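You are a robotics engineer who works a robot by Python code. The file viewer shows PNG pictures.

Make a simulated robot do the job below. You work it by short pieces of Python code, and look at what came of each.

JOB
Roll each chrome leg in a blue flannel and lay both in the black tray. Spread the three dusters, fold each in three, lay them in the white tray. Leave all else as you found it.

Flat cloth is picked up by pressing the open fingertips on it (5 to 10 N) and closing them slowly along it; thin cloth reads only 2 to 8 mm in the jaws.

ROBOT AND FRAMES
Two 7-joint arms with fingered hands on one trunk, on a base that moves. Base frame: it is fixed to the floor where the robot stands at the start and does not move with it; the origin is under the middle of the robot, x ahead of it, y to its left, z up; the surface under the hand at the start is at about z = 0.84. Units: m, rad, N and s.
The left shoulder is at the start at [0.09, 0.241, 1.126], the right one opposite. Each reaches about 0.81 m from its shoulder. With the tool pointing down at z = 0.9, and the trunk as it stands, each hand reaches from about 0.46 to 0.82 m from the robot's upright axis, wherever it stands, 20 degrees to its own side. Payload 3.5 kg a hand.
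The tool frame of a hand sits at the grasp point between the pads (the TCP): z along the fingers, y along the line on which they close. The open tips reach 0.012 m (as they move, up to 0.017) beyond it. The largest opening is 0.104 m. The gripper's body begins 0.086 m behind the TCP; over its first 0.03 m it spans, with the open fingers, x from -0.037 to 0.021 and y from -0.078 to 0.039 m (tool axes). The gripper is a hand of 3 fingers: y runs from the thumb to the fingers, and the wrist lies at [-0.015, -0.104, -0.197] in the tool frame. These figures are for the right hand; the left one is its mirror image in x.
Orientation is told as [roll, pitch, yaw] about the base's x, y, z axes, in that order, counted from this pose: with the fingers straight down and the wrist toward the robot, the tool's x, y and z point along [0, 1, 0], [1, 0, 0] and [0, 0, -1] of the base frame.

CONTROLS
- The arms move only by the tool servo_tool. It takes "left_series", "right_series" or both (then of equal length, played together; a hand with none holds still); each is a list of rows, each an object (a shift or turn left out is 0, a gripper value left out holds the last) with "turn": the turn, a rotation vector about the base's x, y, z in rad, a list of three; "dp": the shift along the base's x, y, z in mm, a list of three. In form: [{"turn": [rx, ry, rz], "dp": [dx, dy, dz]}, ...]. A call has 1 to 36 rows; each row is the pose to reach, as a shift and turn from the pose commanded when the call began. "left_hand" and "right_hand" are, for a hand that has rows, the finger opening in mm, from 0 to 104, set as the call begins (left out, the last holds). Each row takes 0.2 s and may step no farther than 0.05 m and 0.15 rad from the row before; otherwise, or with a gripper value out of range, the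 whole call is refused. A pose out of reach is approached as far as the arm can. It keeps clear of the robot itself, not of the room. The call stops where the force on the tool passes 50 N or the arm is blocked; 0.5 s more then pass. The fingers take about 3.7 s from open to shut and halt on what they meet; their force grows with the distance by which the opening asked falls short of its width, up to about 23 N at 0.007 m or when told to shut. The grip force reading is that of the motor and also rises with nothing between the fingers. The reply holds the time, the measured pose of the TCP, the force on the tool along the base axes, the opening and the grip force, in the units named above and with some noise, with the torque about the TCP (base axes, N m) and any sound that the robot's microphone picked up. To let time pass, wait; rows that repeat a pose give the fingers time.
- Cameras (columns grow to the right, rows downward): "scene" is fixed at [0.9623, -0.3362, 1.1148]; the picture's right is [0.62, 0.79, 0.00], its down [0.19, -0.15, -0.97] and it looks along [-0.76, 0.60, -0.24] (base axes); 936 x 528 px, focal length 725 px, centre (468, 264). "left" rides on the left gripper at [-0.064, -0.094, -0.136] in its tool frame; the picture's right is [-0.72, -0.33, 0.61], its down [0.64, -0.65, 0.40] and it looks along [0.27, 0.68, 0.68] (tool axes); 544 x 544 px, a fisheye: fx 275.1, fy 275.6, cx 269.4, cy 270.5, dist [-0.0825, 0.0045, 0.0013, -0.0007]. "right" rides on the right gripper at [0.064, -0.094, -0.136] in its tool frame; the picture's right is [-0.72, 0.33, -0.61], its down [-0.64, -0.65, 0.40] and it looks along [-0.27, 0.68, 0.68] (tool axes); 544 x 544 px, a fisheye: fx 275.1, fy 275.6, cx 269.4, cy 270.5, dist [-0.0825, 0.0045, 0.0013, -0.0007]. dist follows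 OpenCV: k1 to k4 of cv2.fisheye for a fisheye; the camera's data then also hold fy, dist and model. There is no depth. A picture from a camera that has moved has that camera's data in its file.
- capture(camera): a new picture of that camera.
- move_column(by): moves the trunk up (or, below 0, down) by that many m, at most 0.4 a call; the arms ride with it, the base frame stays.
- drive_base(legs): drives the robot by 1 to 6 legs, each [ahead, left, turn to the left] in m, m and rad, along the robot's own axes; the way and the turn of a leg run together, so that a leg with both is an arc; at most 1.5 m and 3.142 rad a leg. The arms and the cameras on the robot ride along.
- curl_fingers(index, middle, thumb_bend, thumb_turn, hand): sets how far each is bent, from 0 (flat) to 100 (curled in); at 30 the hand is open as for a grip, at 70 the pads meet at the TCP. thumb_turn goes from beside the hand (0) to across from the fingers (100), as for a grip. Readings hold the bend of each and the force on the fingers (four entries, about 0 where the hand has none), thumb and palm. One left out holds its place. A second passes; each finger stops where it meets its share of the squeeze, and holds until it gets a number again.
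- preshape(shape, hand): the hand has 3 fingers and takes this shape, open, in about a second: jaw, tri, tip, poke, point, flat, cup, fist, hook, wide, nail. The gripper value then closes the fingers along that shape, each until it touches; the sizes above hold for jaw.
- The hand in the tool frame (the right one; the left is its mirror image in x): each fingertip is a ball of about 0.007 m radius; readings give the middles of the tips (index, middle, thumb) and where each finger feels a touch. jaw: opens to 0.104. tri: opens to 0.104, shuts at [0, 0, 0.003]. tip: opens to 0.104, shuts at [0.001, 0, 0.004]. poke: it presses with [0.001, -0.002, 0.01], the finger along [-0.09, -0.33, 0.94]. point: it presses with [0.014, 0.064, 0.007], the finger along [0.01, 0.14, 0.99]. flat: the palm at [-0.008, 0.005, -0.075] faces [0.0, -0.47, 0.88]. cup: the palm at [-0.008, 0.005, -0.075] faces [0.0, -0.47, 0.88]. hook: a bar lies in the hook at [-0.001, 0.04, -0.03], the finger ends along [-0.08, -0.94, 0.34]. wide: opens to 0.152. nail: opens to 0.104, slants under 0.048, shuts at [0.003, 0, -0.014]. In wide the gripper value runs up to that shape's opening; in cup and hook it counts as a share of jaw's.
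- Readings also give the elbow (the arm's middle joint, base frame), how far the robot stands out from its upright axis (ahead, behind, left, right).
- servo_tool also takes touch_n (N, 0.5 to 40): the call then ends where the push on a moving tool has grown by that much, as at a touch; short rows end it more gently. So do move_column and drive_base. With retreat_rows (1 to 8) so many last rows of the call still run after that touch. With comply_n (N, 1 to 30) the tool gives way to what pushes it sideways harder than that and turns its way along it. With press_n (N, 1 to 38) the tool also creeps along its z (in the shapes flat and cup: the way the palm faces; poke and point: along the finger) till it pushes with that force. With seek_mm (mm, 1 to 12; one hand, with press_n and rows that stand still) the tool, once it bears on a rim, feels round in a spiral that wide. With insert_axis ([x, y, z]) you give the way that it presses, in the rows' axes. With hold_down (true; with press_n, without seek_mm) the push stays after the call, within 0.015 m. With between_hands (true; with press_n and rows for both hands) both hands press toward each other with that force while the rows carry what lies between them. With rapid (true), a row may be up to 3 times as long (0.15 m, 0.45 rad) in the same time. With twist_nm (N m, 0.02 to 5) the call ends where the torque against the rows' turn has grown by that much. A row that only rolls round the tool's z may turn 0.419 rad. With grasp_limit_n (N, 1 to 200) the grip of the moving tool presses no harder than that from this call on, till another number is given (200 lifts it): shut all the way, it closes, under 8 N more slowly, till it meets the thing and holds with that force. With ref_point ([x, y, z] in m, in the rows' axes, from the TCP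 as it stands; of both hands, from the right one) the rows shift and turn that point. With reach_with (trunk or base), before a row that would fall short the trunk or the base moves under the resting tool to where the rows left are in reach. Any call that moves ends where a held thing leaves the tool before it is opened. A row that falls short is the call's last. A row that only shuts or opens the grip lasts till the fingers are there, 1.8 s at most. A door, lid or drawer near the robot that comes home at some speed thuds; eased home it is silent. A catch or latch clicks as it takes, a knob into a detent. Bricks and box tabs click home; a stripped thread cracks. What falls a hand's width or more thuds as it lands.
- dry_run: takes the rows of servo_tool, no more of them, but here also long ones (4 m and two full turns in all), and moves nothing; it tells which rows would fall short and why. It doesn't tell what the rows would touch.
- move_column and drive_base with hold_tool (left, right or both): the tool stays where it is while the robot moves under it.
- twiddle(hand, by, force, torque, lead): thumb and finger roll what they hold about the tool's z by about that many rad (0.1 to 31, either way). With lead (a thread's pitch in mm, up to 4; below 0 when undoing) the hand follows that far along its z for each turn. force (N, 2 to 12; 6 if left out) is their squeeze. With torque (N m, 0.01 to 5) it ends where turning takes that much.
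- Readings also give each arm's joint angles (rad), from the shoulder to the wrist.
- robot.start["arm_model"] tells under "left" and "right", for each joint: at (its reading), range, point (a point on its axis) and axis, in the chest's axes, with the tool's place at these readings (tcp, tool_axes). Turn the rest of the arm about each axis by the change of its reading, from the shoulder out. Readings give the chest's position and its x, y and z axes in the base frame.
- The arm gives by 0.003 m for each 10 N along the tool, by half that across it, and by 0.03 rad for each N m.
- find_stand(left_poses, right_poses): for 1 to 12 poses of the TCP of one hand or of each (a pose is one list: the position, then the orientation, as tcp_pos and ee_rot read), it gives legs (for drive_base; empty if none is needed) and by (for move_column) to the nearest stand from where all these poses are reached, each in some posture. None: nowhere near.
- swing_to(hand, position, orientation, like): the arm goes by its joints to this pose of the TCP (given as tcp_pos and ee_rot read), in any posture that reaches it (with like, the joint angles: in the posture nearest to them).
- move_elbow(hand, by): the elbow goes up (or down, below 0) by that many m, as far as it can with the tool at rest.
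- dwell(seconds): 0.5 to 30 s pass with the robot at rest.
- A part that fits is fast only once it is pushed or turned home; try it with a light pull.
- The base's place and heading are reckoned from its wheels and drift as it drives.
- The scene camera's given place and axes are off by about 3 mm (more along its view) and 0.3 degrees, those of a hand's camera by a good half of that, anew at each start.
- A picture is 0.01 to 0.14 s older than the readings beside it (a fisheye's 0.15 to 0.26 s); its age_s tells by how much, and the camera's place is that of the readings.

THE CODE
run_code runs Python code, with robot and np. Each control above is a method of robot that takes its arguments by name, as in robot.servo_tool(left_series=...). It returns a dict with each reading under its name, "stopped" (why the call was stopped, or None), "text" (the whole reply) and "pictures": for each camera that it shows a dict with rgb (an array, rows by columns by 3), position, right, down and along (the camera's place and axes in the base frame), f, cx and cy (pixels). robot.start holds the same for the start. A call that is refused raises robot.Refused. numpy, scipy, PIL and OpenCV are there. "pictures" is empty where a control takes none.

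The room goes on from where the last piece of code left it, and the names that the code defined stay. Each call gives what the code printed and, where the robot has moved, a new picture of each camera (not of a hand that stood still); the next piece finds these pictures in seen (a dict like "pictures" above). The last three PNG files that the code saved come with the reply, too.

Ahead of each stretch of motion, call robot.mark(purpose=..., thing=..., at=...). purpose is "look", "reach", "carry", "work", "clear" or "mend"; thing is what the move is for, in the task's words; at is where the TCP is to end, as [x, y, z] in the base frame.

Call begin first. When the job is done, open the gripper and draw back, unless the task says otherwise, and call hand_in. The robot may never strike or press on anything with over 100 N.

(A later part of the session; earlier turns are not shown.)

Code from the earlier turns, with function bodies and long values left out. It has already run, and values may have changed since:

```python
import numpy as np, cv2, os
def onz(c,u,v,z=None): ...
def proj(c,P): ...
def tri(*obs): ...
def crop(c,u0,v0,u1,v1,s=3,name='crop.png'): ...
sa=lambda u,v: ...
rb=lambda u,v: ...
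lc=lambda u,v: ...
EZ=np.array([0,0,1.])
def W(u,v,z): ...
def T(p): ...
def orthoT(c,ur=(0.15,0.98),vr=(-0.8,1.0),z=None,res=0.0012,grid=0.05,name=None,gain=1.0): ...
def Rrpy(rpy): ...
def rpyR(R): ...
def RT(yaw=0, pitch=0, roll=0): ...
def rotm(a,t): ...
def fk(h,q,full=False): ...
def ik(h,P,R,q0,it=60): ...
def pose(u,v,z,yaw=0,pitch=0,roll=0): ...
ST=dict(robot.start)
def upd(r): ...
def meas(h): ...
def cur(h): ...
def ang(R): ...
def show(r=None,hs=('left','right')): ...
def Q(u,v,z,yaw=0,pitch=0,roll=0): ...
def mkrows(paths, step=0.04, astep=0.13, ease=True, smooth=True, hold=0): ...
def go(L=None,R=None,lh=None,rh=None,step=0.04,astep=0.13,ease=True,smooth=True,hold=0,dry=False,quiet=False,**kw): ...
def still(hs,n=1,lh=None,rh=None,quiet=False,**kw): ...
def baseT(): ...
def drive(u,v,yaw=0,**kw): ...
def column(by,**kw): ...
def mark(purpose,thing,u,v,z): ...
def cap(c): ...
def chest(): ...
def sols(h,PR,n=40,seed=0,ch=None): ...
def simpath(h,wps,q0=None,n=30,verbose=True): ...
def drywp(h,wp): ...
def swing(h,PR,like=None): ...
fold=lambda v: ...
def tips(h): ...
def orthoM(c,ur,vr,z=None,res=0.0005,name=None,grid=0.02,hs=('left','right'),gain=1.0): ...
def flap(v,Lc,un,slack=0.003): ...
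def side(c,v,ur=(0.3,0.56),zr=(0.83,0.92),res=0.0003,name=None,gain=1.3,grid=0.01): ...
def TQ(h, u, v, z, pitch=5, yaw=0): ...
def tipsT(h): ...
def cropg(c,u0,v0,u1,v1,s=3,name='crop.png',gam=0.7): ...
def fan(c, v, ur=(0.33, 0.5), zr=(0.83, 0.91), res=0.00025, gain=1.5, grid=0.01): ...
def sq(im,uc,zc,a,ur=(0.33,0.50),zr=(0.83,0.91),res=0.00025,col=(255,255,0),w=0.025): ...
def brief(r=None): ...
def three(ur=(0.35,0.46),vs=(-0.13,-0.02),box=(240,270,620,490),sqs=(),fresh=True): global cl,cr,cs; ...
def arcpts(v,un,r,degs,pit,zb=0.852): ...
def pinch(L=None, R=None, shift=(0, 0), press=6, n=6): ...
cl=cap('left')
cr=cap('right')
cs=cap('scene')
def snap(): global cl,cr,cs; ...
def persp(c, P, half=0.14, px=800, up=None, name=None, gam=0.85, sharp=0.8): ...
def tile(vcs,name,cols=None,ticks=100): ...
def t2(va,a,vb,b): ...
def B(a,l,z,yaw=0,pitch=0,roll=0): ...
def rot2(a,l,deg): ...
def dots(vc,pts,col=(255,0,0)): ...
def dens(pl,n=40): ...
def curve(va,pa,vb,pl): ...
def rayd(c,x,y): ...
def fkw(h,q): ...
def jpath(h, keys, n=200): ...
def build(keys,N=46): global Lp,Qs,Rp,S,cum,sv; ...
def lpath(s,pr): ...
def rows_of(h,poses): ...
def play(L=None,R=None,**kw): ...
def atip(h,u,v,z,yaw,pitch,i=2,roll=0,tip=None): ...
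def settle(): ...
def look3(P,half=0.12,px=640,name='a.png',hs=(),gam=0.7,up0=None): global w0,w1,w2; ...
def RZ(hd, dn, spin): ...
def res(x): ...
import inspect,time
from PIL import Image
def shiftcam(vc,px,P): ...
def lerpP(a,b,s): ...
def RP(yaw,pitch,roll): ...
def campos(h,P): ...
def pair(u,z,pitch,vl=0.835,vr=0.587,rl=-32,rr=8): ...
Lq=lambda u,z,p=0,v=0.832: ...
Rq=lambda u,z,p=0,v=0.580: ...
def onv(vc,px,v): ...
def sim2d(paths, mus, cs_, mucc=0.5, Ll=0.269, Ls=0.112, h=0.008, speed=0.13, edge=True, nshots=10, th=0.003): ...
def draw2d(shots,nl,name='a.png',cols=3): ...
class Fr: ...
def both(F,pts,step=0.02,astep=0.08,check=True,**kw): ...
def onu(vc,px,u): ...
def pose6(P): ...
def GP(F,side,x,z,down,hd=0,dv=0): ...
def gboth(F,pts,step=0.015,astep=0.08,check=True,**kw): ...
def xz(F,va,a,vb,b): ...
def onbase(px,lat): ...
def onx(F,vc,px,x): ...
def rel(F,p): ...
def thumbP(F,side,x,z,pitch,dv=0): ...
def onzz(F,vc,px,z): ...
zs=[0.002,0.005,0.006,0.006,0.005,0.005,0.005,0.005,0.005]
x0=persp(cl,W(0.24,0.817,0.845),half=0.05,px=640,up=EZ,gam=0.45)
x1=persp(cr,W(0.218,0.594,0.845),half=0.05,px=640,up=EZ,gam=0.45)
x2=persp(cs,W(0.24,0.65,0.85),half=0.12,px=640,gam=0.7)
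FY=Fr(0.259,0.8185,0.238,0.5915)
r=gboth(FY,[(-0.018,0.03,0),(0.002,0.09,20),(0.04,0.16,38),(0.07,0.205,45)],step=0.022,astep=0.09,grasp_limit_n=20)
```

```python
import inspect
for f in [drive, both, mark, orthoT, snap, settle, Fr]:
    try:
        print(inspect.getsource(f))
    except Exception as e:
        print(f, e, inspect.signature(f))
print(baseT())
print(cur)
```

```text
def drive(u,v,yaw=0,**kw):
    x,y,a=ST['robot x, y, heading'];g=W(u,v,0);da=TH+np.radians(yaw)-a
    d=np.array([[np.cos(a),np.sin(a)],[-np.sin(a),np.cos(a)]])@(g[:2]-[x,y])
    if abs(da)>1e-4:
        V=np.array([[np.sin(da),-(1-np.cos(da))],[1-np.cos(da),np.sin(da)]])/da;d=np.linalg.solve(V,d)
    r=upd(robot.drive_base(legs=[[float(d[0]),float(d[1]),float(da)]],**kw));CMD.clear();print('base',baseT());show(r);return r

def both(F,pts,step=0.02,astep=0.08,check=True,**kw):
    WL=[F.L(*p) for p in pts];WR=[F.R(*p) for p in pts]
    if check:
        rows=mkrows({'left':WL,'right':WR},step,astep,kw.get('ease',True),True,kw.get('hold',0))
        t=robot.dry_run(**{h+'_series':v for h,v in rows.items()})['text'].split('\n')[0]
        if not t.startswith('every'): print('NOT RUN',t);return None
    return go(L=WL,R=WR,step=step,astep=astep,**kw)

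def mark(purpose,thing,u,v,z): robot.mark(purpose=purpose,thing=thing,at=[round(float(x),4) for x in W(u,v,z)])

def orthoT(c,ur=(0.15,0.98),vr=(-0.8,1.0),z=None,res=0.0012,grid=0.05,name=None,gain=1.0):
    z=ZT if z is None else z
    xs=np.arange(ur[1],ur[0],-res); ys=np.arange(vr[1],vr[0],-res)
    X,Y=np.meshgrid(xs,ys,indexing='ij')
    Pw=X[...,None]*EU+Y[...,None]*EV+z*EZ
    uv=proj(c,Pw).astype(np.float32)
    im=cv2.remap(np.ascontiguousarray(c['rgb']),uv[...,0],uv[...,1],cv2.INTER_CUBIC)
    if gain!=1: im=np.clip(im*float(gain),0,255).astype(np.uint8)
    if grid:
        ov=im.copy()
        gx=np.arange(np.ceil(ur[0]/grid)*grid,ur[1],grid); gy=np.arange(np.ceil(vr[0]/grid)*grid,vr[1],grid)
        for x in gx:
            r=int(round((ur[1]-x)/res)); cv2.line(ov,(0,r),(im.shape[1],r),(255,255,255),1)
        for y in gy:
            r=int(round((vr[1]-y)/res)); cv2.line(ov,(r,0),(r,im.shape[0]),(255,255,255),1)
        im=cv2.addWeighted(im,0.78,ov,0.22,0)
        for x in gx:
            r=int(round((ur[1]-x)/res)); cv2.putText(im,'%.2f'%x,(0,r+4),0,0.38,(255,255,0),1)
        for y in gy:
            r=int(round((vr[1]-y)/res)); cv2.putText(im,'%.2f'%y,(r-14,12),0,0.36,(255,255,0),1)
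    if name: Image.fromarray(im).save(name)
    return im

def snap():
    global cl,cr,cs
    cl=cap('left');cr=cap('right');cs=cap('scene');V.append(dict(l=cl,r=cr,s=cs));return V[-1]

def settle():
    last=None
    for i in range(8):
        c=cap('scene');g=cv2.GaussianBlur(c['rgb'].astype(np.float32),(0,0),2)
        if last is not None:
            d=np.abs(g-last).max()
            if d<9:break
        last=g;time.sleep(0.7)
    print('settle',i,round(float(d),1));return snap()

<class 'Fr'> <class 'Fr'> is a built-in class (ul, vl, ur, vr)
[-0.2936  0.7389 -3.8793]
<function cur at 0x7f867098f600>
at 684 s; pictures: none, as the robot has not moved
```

```python
mark('carry','yellow duster',0.55,-0.45,1.048)
r=drive(-0.085,-0.51,-4.2)
settle()
for h in ['left','right']: print(h, meas(h) if 'meas' in globals() else None)
a=orthoT(cl,(0.40,0.92),(-0.88,-0.25),z=0.889,res=0.0008)
b=orthoT(cr,(0.40,0.92),(-0.88,-0.25),z=0.889,res=0.0008)
Image.fromarray(np.hstack([a,b])).save('o.png')
```

```text
base [-0.09   -0.5353 -3.9939]
L uvz [ 0.5342 -0.4601  1.0481] ypr [ -5.4 -45.2  -0.1] F [ 0.3 -2.9  0.6] open 0.0 gf 20.0 ff [0.0, 0.1, 0.0, 0.1, 0.1, 0.1]
R uvz [ 0.5135 -0.6867  1.048 ] ypr [ -5.3 -45.    0.2] F [ 0.1  0.5 -2.7] open 0.0 gf 20.1 ff [0.1, 0.0, 0.0, 0.0, 0.0, 0.1]
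  | stops so far: 1, the hardest at 85 N
settle 2 3.1
left (array([ 0.6454, -0.2838,  1.0481]), array([[-0.1992,  0.6902,  0.6956],
       [ 0.98  ,  0.1414,  0.1404],
       [-0.0014,  0.7096, -0.7046]]))
right (array([ 0.6918, -0.5066,  1.048 ]), array([[-0.2054,  0.6927,  0.6914],
       [ 0.9787,  0.1433,  0.1471],
       [ 0.0028,  0.7068, -0.7074]]))
at 690 s; pictures: scene, right, left, o.png
```

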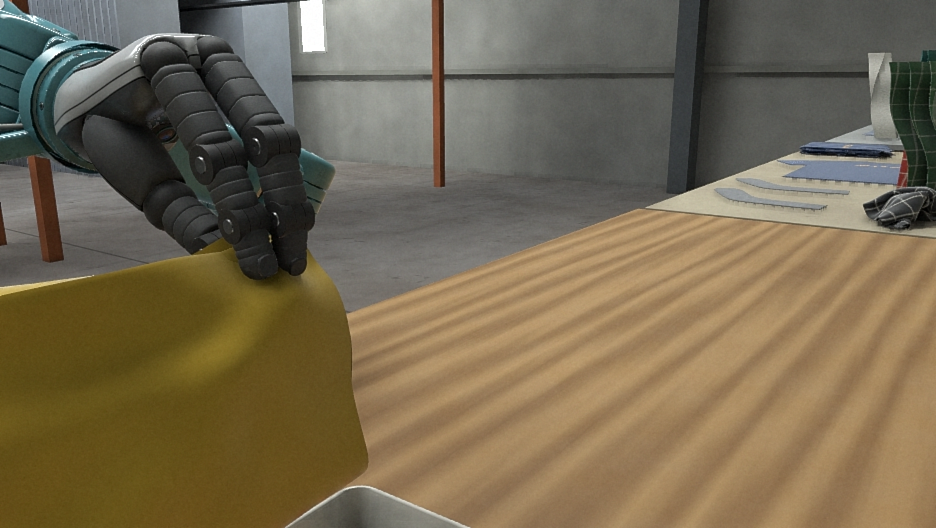

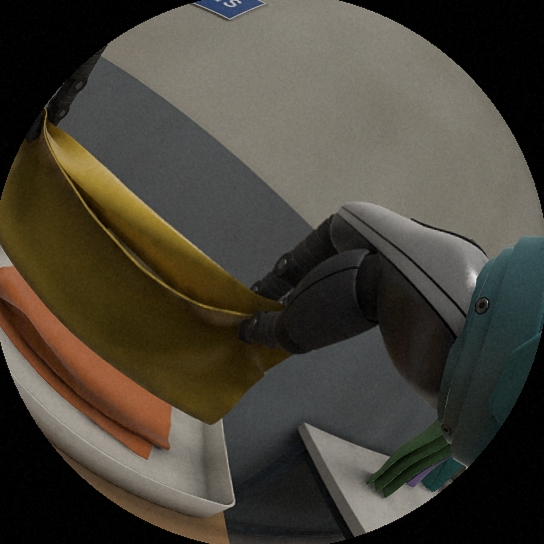

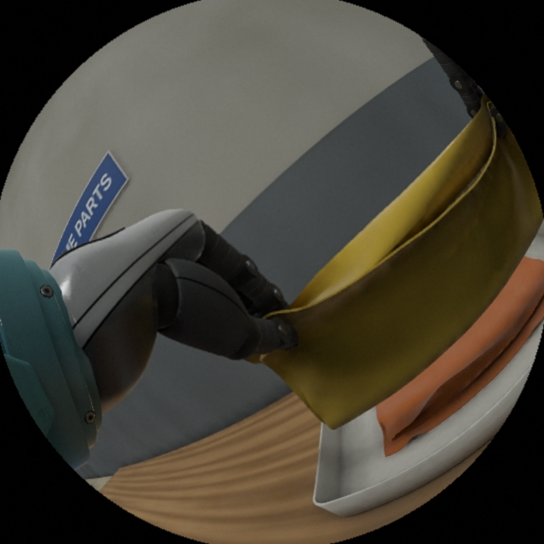

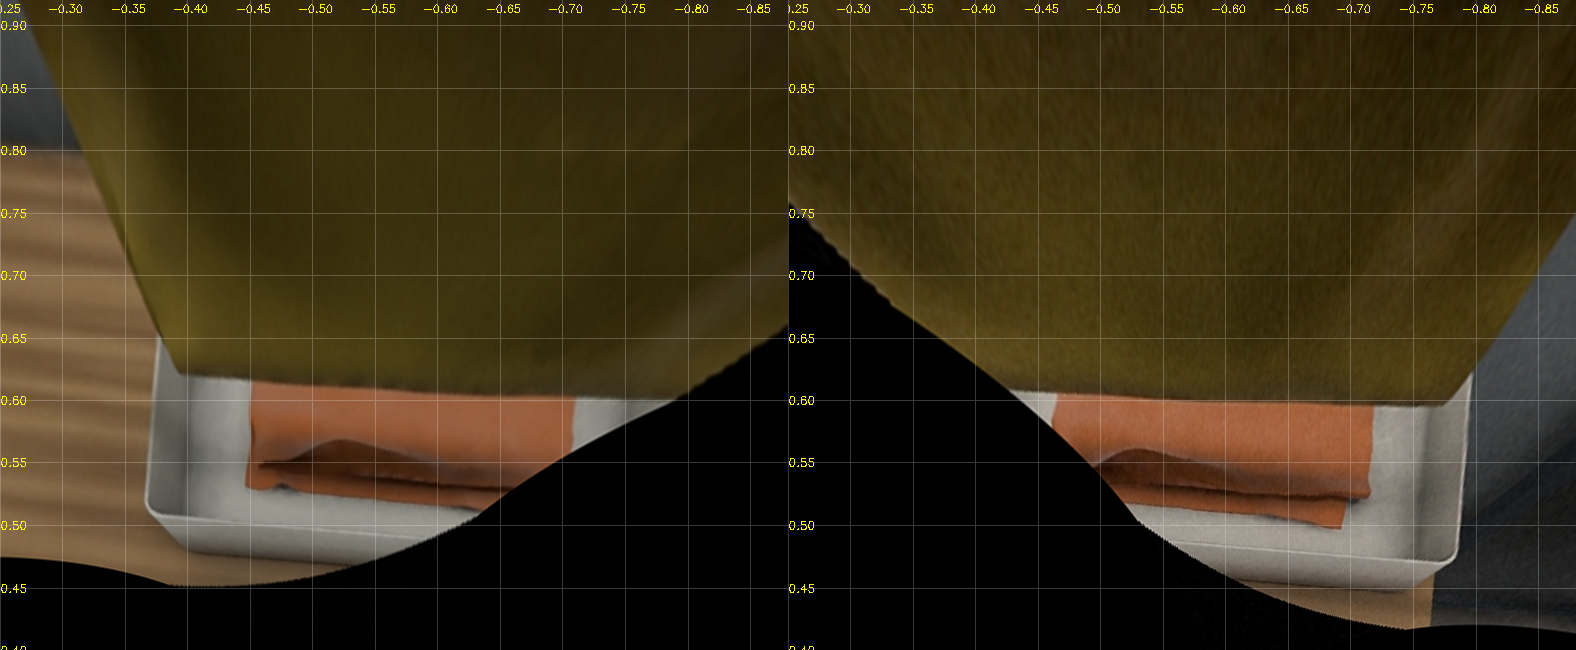

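```python
FT=Fr(0.501,-0.4635,0.4795,-0.6890)
def rayz(c,uv,z):
    # ortho pixel given at z=0.889 -> same ray at another height
    P=W(uv[0],uv[1],0.889);C=np.array(c['position']);t=(z-C[2])/(P[2]-C[2]);return T(C+t*(P-C))
print('cam',T(np.array(cl['position'])),T(np.array(cr['position'])))
for z in [0.93,0.936,0.945]:
    a=rayz(cl,(0.621,-0.395),z);b=rayz(cr,(0.596,-0.775),z)
    print(z,a,b,rel(FT,W(*a)) ,rel(FT,W(*b)))
for h in ['left','right']: print(rel(FT,meas(h)[0]))
for nm,c,uv in [('or L',cl,(0.53,-0.447)),('or R',cr,(0.497,-0.693)),('crease L',cl,(0.552,-0.458)),('crease R',cr,(0.523,-0.715))]:
    a=rayz(c,uv,0.855);print(nm,a,rel(FT,W(*a)))
```

```text
cam [ 0.3669 -0.5079  1.0772] [ 0.3561 -0.6087  1.0765]
0.93 [ 0.5657 -0.4196  0.93  ] [ 0.5435 -0.7386  0.93  ] [ 0.1403 -0.2359  0.93  ] [ 0.2417 -0.5474  0.93  ]
0.936 [ 0.5576 -0.4232  0.936 ] [ 0.5359 -0.7333  0.936 ] [ 0.1342 -0.2417  0.936 ] [ 0.2325 -0.5446  0.936 ]
0.945 [ 0.5454 -0.4286  0.945 ] [ 0.5243 -0.7253  0.945 ] [ 0.125  -0.2504  0.945 ] [ 0.2188 -0.5403  0.945 ]
[ 0.1267 -0.2838  1.0481]
[ 0.194  -0.5066  1.048 ]
or L [ 0.5595 -0.436   0.855 ] [ 0.1408 -0.2534  0.855 ]
or R [ 0.5226 -0.7083  0.855 ] [ 0.2107 -0.5246  0.855 ]
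crease L [ 0.5854 -0.449   0.855 ] [ 0.1698 -0.2582  0.855 ]
crease R [ 0.5533 -0.7343  0.855 ] [ 0.249  -0.5404  0.855 ]
at 690 s; pictures: none, as the robot has not moved
```

```python
pts=[(0.09,0.19,-47),(0.14,0.165,-50),(0.158,0.14,-50),(0.153,0.122,-48),(0.13,0.098,-43),(0.098,0.072,-38),(0.075,0.056,-35),(0.064,0.050,-35)]
e=T(FT.L(*pts[-1])[0]);print(e)
mark('carry','yellow duster',e[0],e[1],e[2])
r=both(FT,pts,step=0.016,astep=0.06)
settle()
a=orthoT(cl,(0.40,0.85),(-0.88,-0.25),z=0.87,res=0.0008)
b=orthoT(cr,(0.40,0.85),(-0.88,-0.25),z=0.87,res=0.0008)
Image.fromarray(np.hstack([a,b])).save('o.png')
```

```text
[ 0.5647 -0.4696  0.893 ]
L uvz [ 0.564  -0.4705  0.8926] ypr [ -5.3 -34.9  -0. ] F [ 0.3 -4.1  1. ] open 0.0 gf 20.2 ff [0.0, 0.0, 0.0, 0.1, 0.0, 0.0]
R uvz [ 0.5431 -0.6955  0.8934] ypr [ -5.5 -35.2   0.1] F [ 1.   0.3 -2.6] open 0.0 gf 19.2 ff [0.0, 0.0, 0.1, 0.1, 0.0, 0.1]
  | left joints allow a turn about the tool's z of: [1.222, -2.793]
  | right joints allow a turn about the tool's z of: [2.793, -1.222]
  | stops so far: 1, the hardest at 85 N
settle 1 3.3
at 695 s; pictures: scene, right, left, o.png
```

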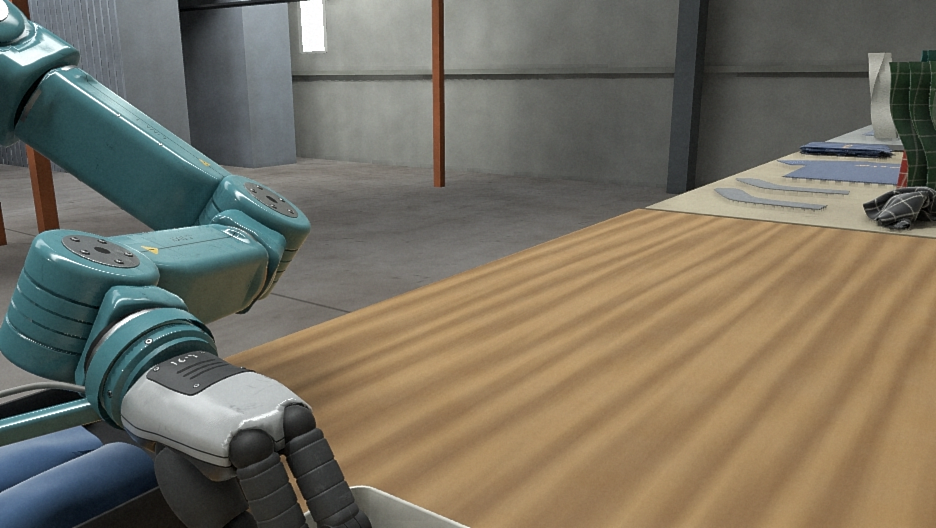

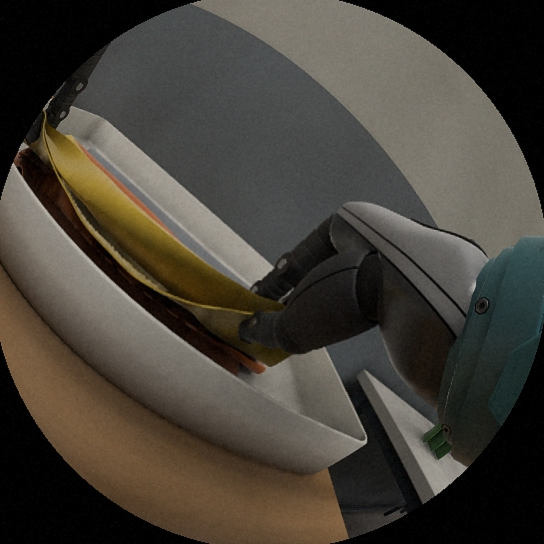

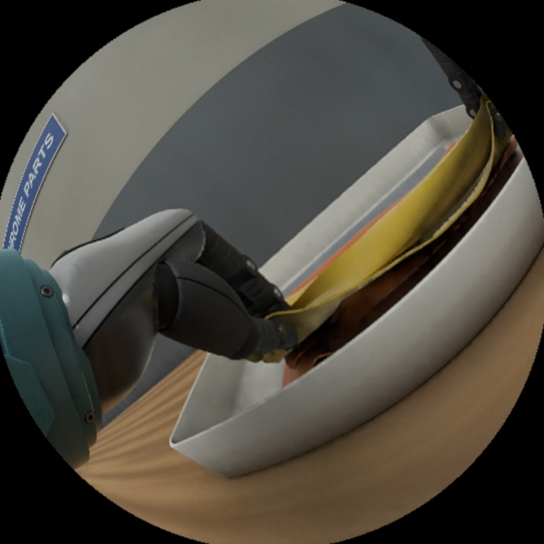

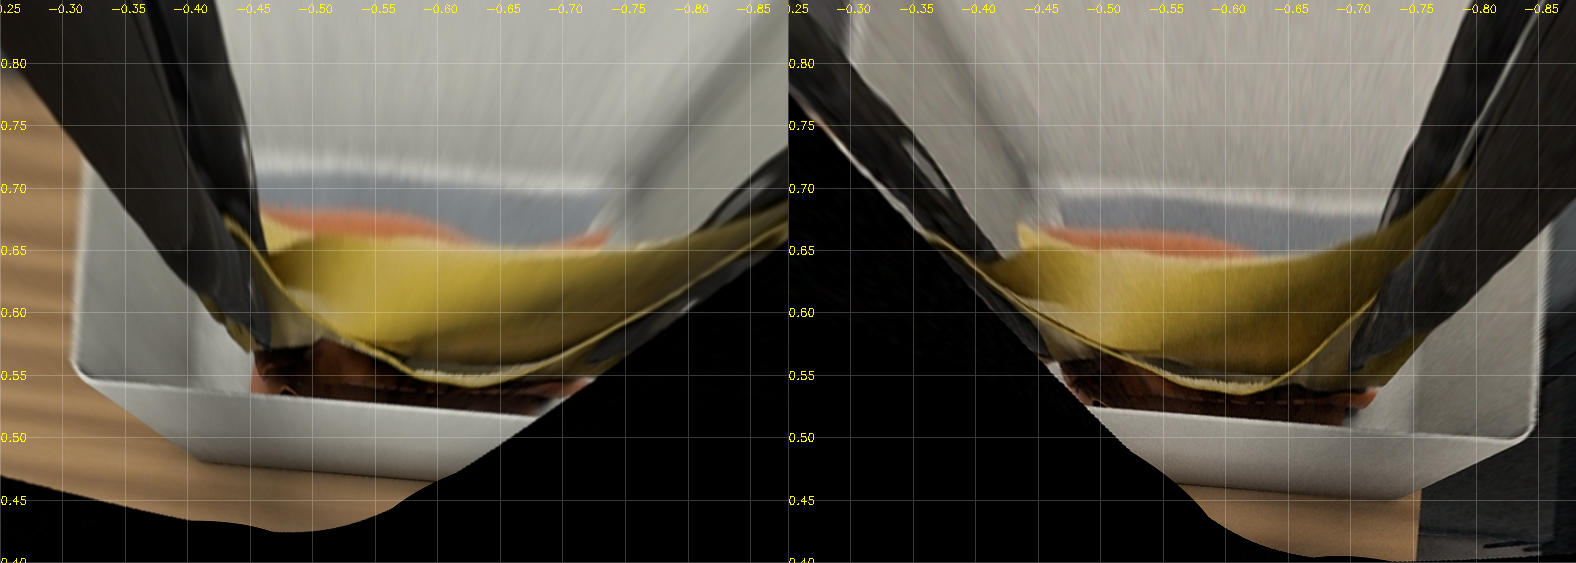

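```python
e=T(FT.L(0.02,0.17,-22)[0])
mark('clear','yellow duster',e[0],e[1],e[2])
r=both(FT,[(0.064,0.057,-35)],lh=32,rh=32,step=0.003,ease=False,hold=3,check=False,grasp_limit_n=200)
snap();c1=(cl,cr)
r=both(FT,[(0.050,0.063,-35),(0.036,0.072,-35),(0.022,0.092,-33),(0.014,0.125,-28),(0.02,0.17,-22)],step=0.014,astep=0.06)
settle()
a=orthoT(cl,(0.40,0.85),(-0.88,-0.25),z=0.875,res=0.0008)
b=orthoT(cr,(0.40,0.85),(-0.88,-0.25),z=0.875,res=0.0008)
Image.fromarray(np.hstack([a,b])).save('o.png')
```

```text
L uvz [ 0.565  -0.4699  0.8996] ypr [ -5.3 -34.8  -0. ] F [-0.9 -3.5 -0.2] open 0.0313 gf 0.1 ff [0.1, 0.0, 0.0, 0.1, 0.0, 0.0]
R uvz [ 0.5433 -0.6956  0.9002] ypr [ -5.6 -35.1   0.1] F [ 0.3  0.1 -2.5] open 0.0331 gf 0.1 ff [0.0, 0.0, 0.1, 0.0, 0.0, 0.1]
  | left joints allow a turn about the tool's z of: [1.222, -2.793]
  | right joints allow a turn about the tool's z of: [2.793, -1.222]
  | stops so far: 1, the hardest at 85 N
L uvz [ 0.5207 -0.4663  1.0131] ypr [ -5.5 -22.1   0.1] F [ 0.6 -2.2  0. ] open 0.0316 gf 0.1 ff [0.0, 0.0, 0.0, 0.0, 0.0, 0.0]
R uvz [ 0.4995 -0.6917  1.0128] ypr [ -5.1 -22.1  -0.2] F [ 0.4 -0.5 -2.1] open 0.0331 gf 0.1 ff [0.1, 0.0, 0.0, 0.0, 0.0, 0.0]
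  | left joints allow a turn about the tool's z of: [3.84, -0.698]
  | right joints allow a turn about the tool's z of: [0.524, -3.84]
  | stops so far: 1, the hardest at 85 N
settle 1 3.2
at 700 s; pictures: scene, right, left, o.png
```

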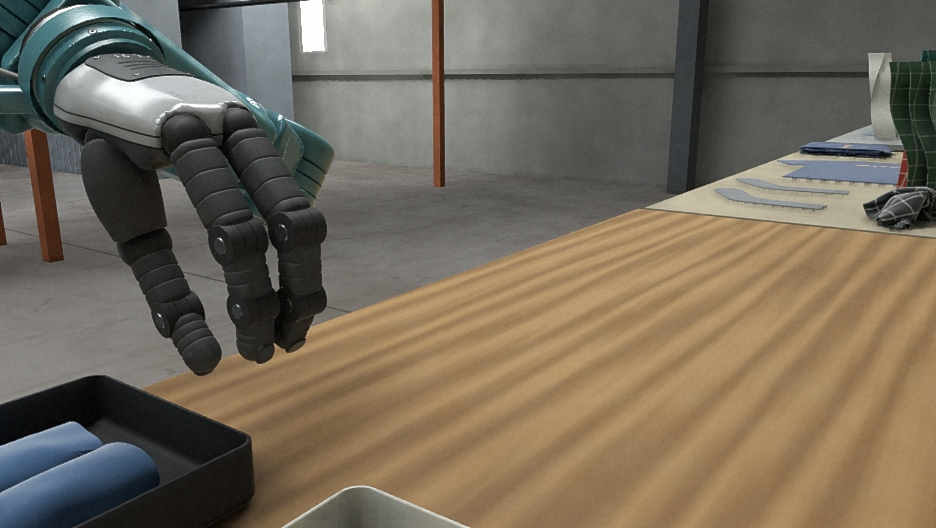

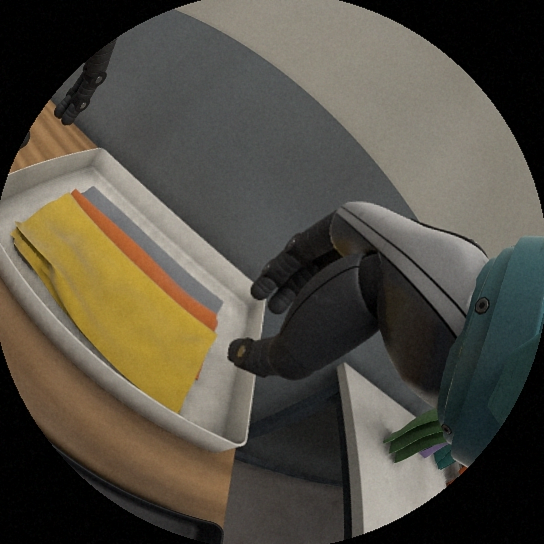

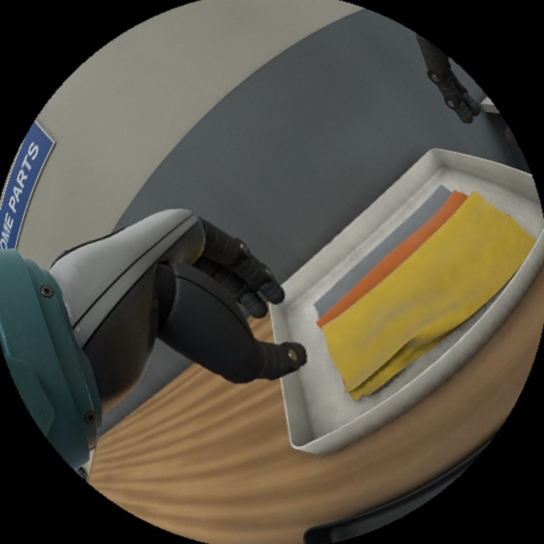

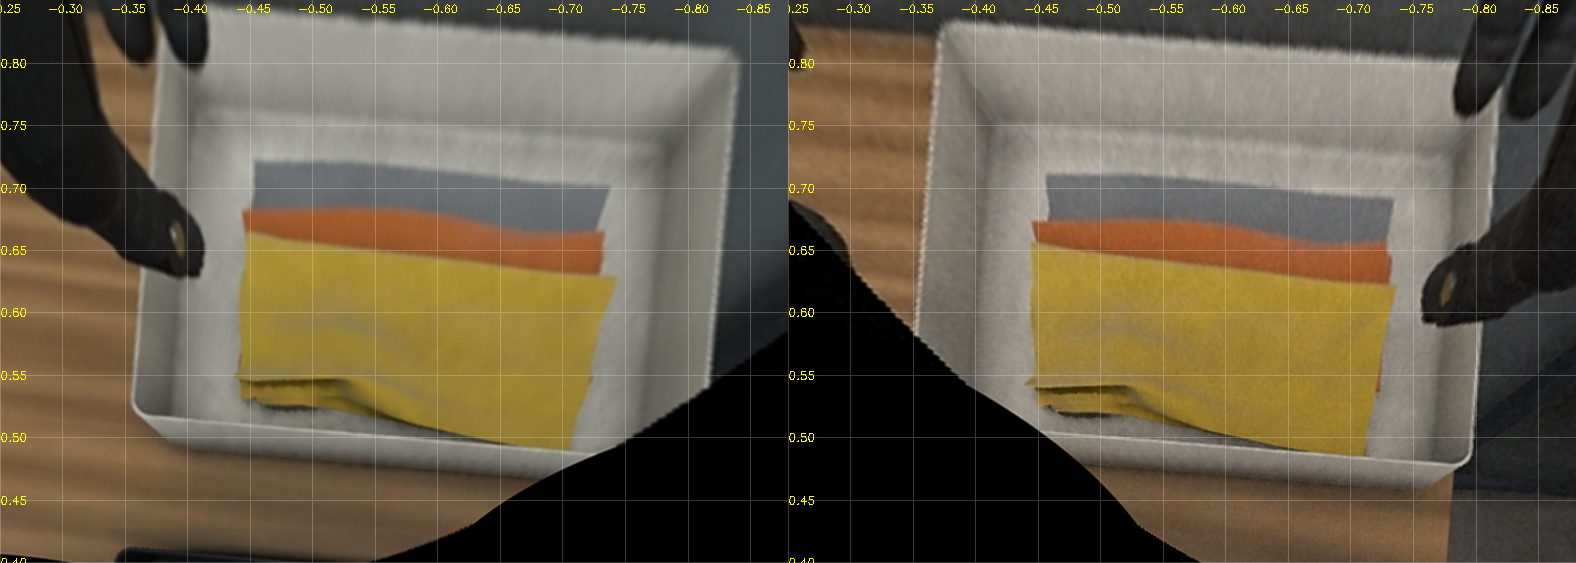

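```python
s0=robot.start['pictures']['scene']['rgb']
Image.fromarray(np.vstack([s0,cs['rgb']])).save('s.png')
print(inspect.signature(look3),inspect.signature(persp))
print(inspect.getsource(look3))
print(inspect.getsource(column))
print({k:ST[k] for k in ST if k not in('text','pictures')})
```

```text
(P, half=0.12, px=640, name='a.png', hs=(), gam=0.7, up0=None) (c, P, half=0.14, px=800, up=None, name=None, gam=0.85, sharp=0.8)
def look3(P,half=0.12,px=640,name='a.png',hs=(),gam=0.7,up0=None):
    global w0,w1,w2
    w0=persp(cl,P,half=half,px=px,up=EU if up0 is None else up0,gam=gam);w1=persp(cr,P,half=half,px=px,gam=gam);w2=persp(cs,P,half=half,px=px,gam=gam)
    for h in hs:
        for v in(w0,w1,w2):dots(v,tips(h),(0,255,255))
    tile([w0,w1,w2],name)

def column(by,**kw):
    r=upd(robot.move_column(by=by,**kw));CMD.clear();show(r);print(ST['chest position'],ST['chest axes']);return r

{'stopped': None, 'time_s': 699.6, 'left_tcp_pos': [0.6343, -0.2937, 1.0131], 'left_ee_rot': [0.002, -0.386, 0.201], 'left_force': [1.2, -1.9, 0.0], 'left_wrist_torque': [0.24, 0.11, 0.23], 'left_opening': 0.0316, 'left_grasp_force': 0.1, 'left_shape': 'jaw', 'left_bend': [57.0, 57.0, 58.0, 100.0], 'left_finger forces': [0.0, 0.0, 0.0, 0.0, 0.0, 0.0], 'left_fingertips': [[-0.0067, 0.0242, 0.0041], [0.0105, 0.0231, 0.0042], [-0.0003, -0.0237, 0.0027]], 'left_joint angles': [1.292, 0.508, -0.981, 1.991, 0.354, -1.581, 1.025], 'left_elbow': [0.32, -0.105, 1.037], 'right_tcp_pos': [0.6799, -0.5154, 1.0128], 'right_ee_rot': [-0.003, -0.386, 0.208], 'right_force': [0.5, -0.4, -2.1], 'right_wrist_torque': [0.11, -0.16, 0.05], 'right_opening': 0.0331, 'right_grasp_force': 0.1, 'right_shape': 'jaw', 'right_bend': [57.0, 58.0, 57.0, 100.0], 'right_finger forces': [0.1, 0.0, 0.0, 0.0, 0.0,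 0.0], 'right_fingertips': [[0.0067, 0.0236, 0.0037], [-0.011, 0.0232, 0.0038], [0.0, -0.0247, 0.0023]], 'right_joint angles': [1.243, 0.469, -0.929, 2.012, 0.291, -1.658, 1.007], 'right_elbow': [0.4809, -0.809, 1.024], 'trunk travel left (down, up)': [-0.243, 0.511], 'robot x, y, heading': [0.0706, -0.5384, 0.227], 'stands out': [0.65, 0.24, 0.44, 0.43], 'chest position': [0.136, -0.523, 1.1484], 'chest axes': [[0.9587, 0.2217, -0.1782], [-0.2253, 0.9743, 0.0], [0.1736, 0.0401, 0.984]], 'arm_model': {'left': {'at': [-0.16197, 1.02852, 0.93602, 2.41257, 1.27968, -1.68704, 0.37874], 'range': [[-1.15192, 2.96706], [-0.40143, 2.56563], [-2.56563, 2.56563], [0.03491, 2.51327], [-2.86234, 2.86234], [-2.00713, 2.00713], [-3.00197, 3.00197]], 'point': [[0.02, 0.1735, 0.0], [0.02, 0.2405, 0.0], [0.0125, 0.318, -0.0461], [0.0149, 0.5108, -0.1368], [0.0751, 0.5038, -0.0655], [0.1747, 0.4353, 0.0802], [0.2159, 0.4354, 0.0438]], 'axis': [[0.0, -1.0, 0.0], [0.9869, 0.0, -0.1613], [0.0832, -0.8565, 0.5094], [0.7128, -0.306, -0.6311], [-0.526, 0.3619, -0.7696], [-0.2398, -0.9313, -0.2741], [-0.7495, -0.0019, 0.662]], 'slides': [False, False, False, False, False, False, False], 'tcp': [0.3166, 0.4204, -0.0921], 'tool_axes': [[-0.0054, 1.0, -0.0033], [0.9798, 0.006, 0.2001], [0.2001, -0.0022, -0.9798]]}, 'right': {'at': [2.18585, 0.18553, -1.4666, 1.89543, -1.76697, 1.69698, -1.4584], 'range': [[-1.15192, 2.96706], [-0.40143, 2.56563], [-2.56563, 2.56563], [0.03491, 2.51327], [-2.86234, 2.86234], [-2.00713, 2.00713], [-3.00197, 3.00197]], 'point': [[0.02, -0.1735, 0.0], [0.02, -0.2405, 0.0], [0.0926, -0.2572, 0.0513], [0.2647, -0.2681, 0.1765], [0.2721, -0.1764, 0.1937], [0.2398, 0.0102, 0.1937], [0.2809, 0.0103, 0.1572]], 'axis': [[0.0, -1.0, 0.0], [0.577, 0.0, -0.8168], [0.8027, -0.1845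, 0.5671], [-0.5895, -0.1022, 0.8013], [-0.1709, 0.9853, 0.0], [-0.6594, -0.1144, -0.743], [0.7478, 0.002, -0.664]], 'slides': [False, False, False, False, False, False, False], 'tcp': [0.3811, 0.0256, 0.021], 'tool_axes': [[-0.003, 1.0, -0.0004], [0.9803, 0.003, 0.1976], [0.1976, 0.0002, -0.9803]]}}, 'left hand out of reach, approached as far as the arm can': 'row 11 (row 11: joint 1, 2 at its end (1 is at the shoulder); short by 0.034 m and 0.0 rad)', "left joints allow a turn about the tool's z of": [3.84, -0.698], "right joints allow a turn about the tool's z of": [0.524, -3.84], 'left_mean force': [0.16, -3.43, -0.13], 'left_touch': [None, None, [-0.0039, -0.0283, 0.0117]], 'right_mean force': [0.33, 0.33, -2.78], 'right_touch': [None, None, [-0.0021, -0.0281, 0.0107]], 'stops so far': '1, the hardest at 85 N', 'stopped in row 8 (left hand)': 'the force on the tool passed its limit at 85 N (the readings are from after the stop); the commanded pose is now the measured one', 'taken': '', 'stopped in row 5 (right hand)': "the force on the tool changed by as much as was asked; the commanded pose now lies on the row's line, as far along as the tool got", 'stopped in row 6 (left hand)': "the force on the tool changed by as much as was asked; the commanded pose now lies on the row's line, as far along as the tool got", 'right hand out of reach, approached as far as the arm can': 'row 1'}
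at 700 s; pictures: s.png
```

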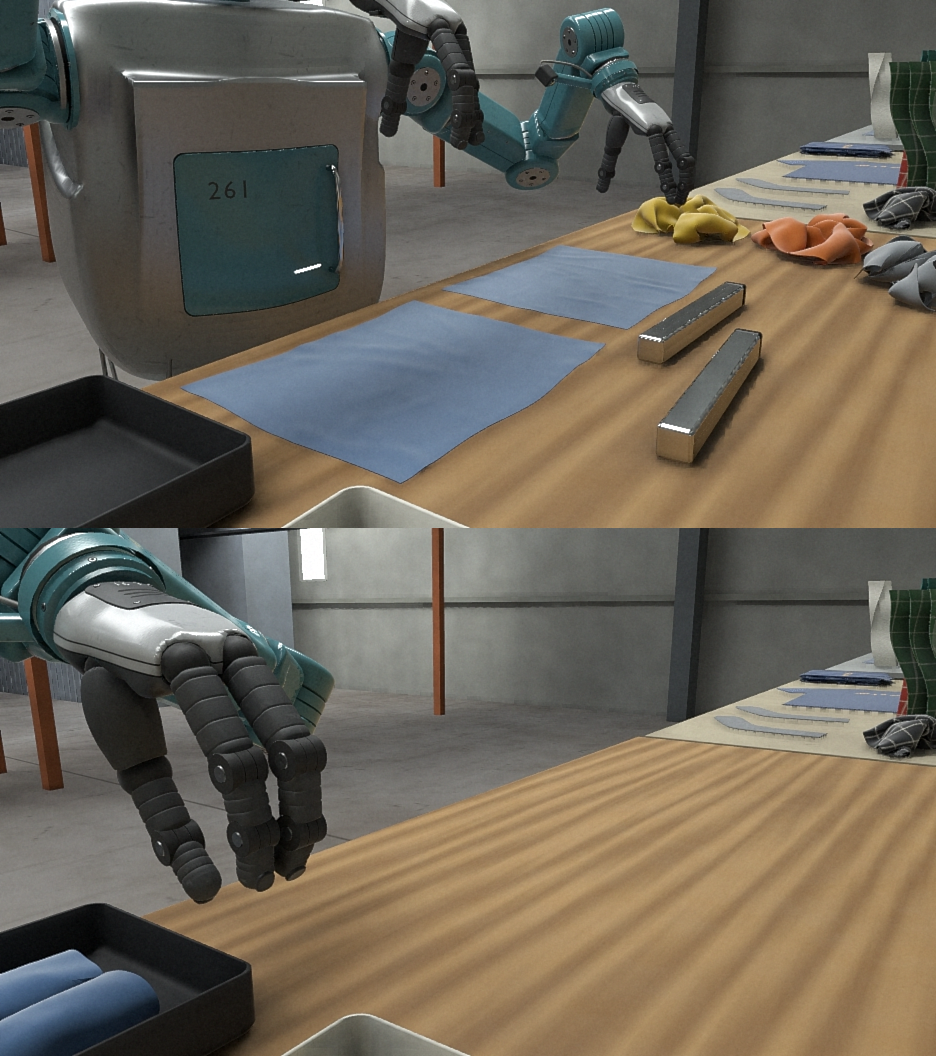

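```python
pts=[(-0.04,0.205,-18),(-0.14,0.235,-14)]
e=T(FT.L(*pts[-1])[0]);print(e)
mark('clear','white tray',e[0],e[1],e[2])
r=both(FT,pts,step=0.025,astep=0.06,lh=90,rh=90)
settle()
a=orthoT(cl,(0.12,0.86),(-0.90,-0.20),z=0.875,res=0.0008)
b=orthoT(cr,(0.12,0.86),(-0.90,-0.20),z=0.875,res=0.0008)
Image.fromarray(np.hstack([a,b])).save('o.png')
```

```text
[ 0.3616 -0.4502  1.078 ]
L uvz [ 0.3615 -0.4504  1.0779] ypr [ -5.3 -13.9   0.1] F [ 0.7 -1.9  0. ] open 0.0912 gf 0.1 ff [0.0, 0.1, 0.0, 0.0, 0.0, 0.0]
R uvz [ 0.3402 -0.6761  1.0781] ypr [ -5.6 -14.2   0.1] F [ 0.7 -0.7 -0.8] open 0.0897 gf 0.0 ff [0.0, 0.0, 0.0, 0.1, 0.0, 0.0]
  | left joints allow a turn about the tool's z of: [4.363, -2.094]
  | right joints allow a turn about the tool's z of: [2.094, -4.538]
  | stops so far: 1, the hardest at 85 N
settle 1 3.3
at 702 s; pictures: scene, right, left, o.png
```

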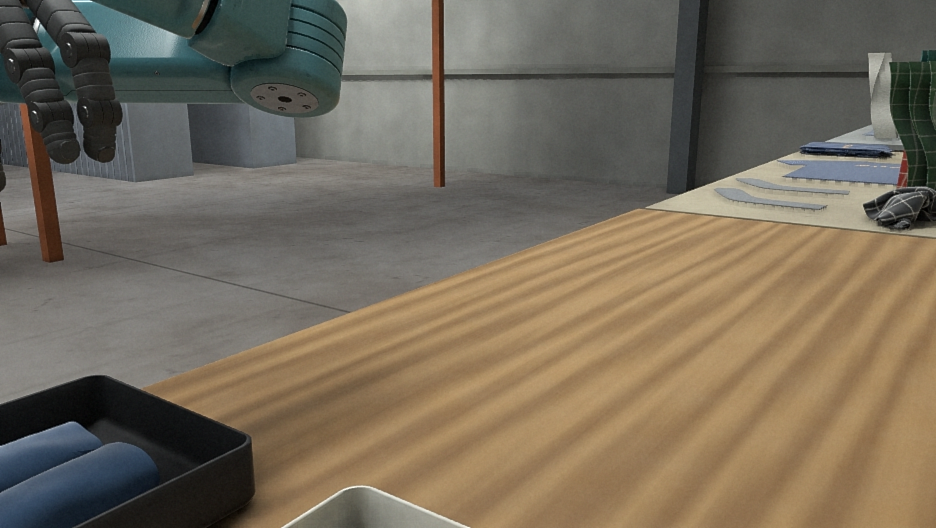

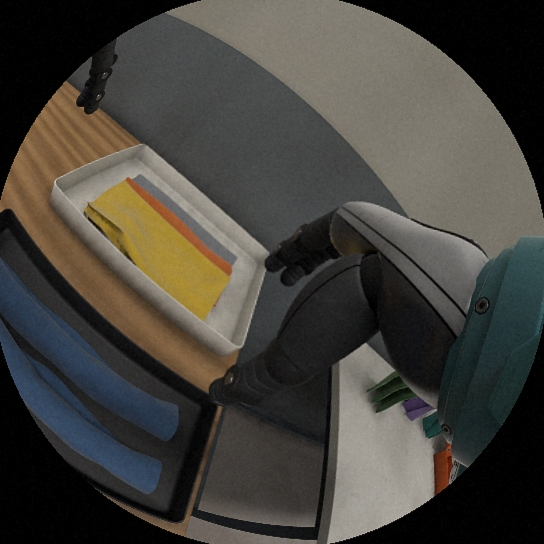

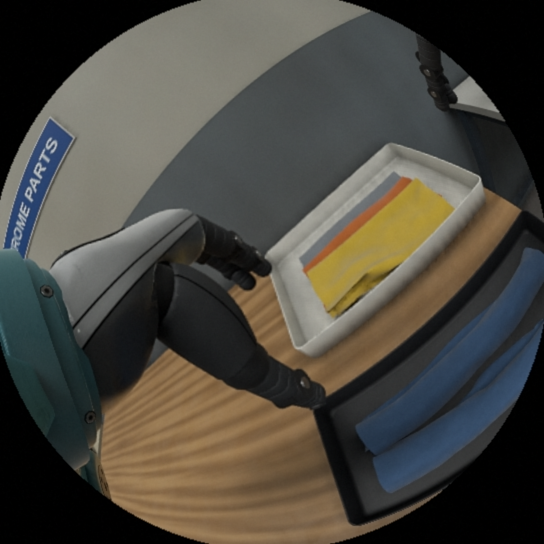

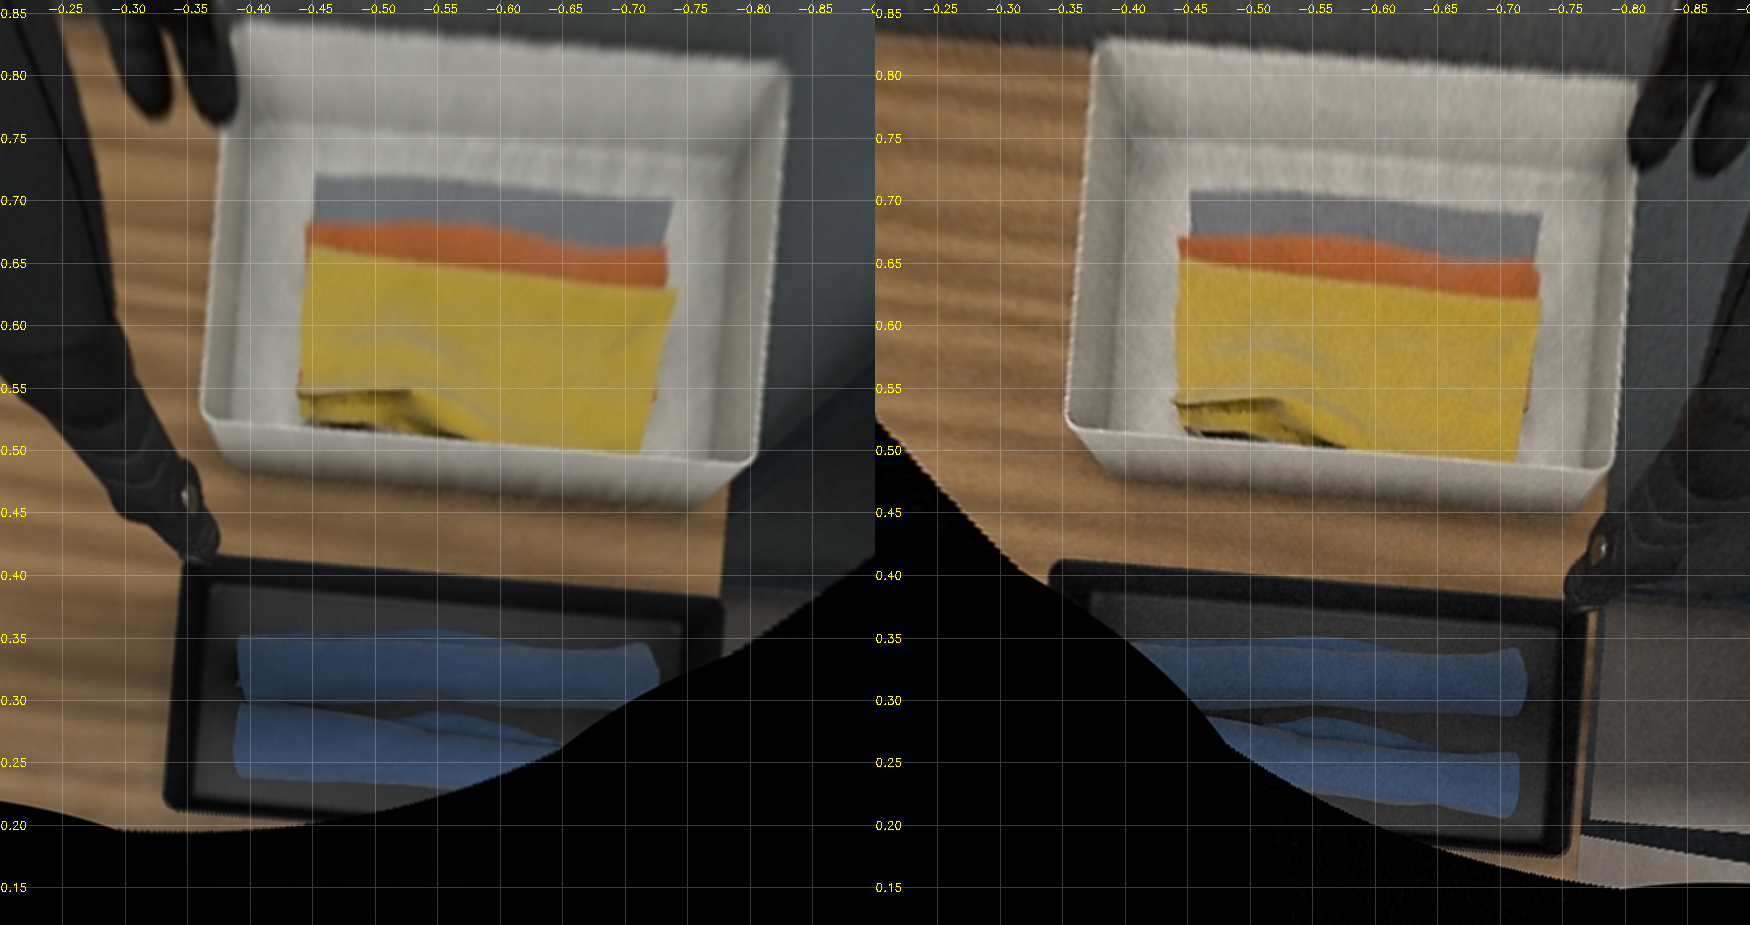

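Request:
hand_in()

```text
Handed in.
```

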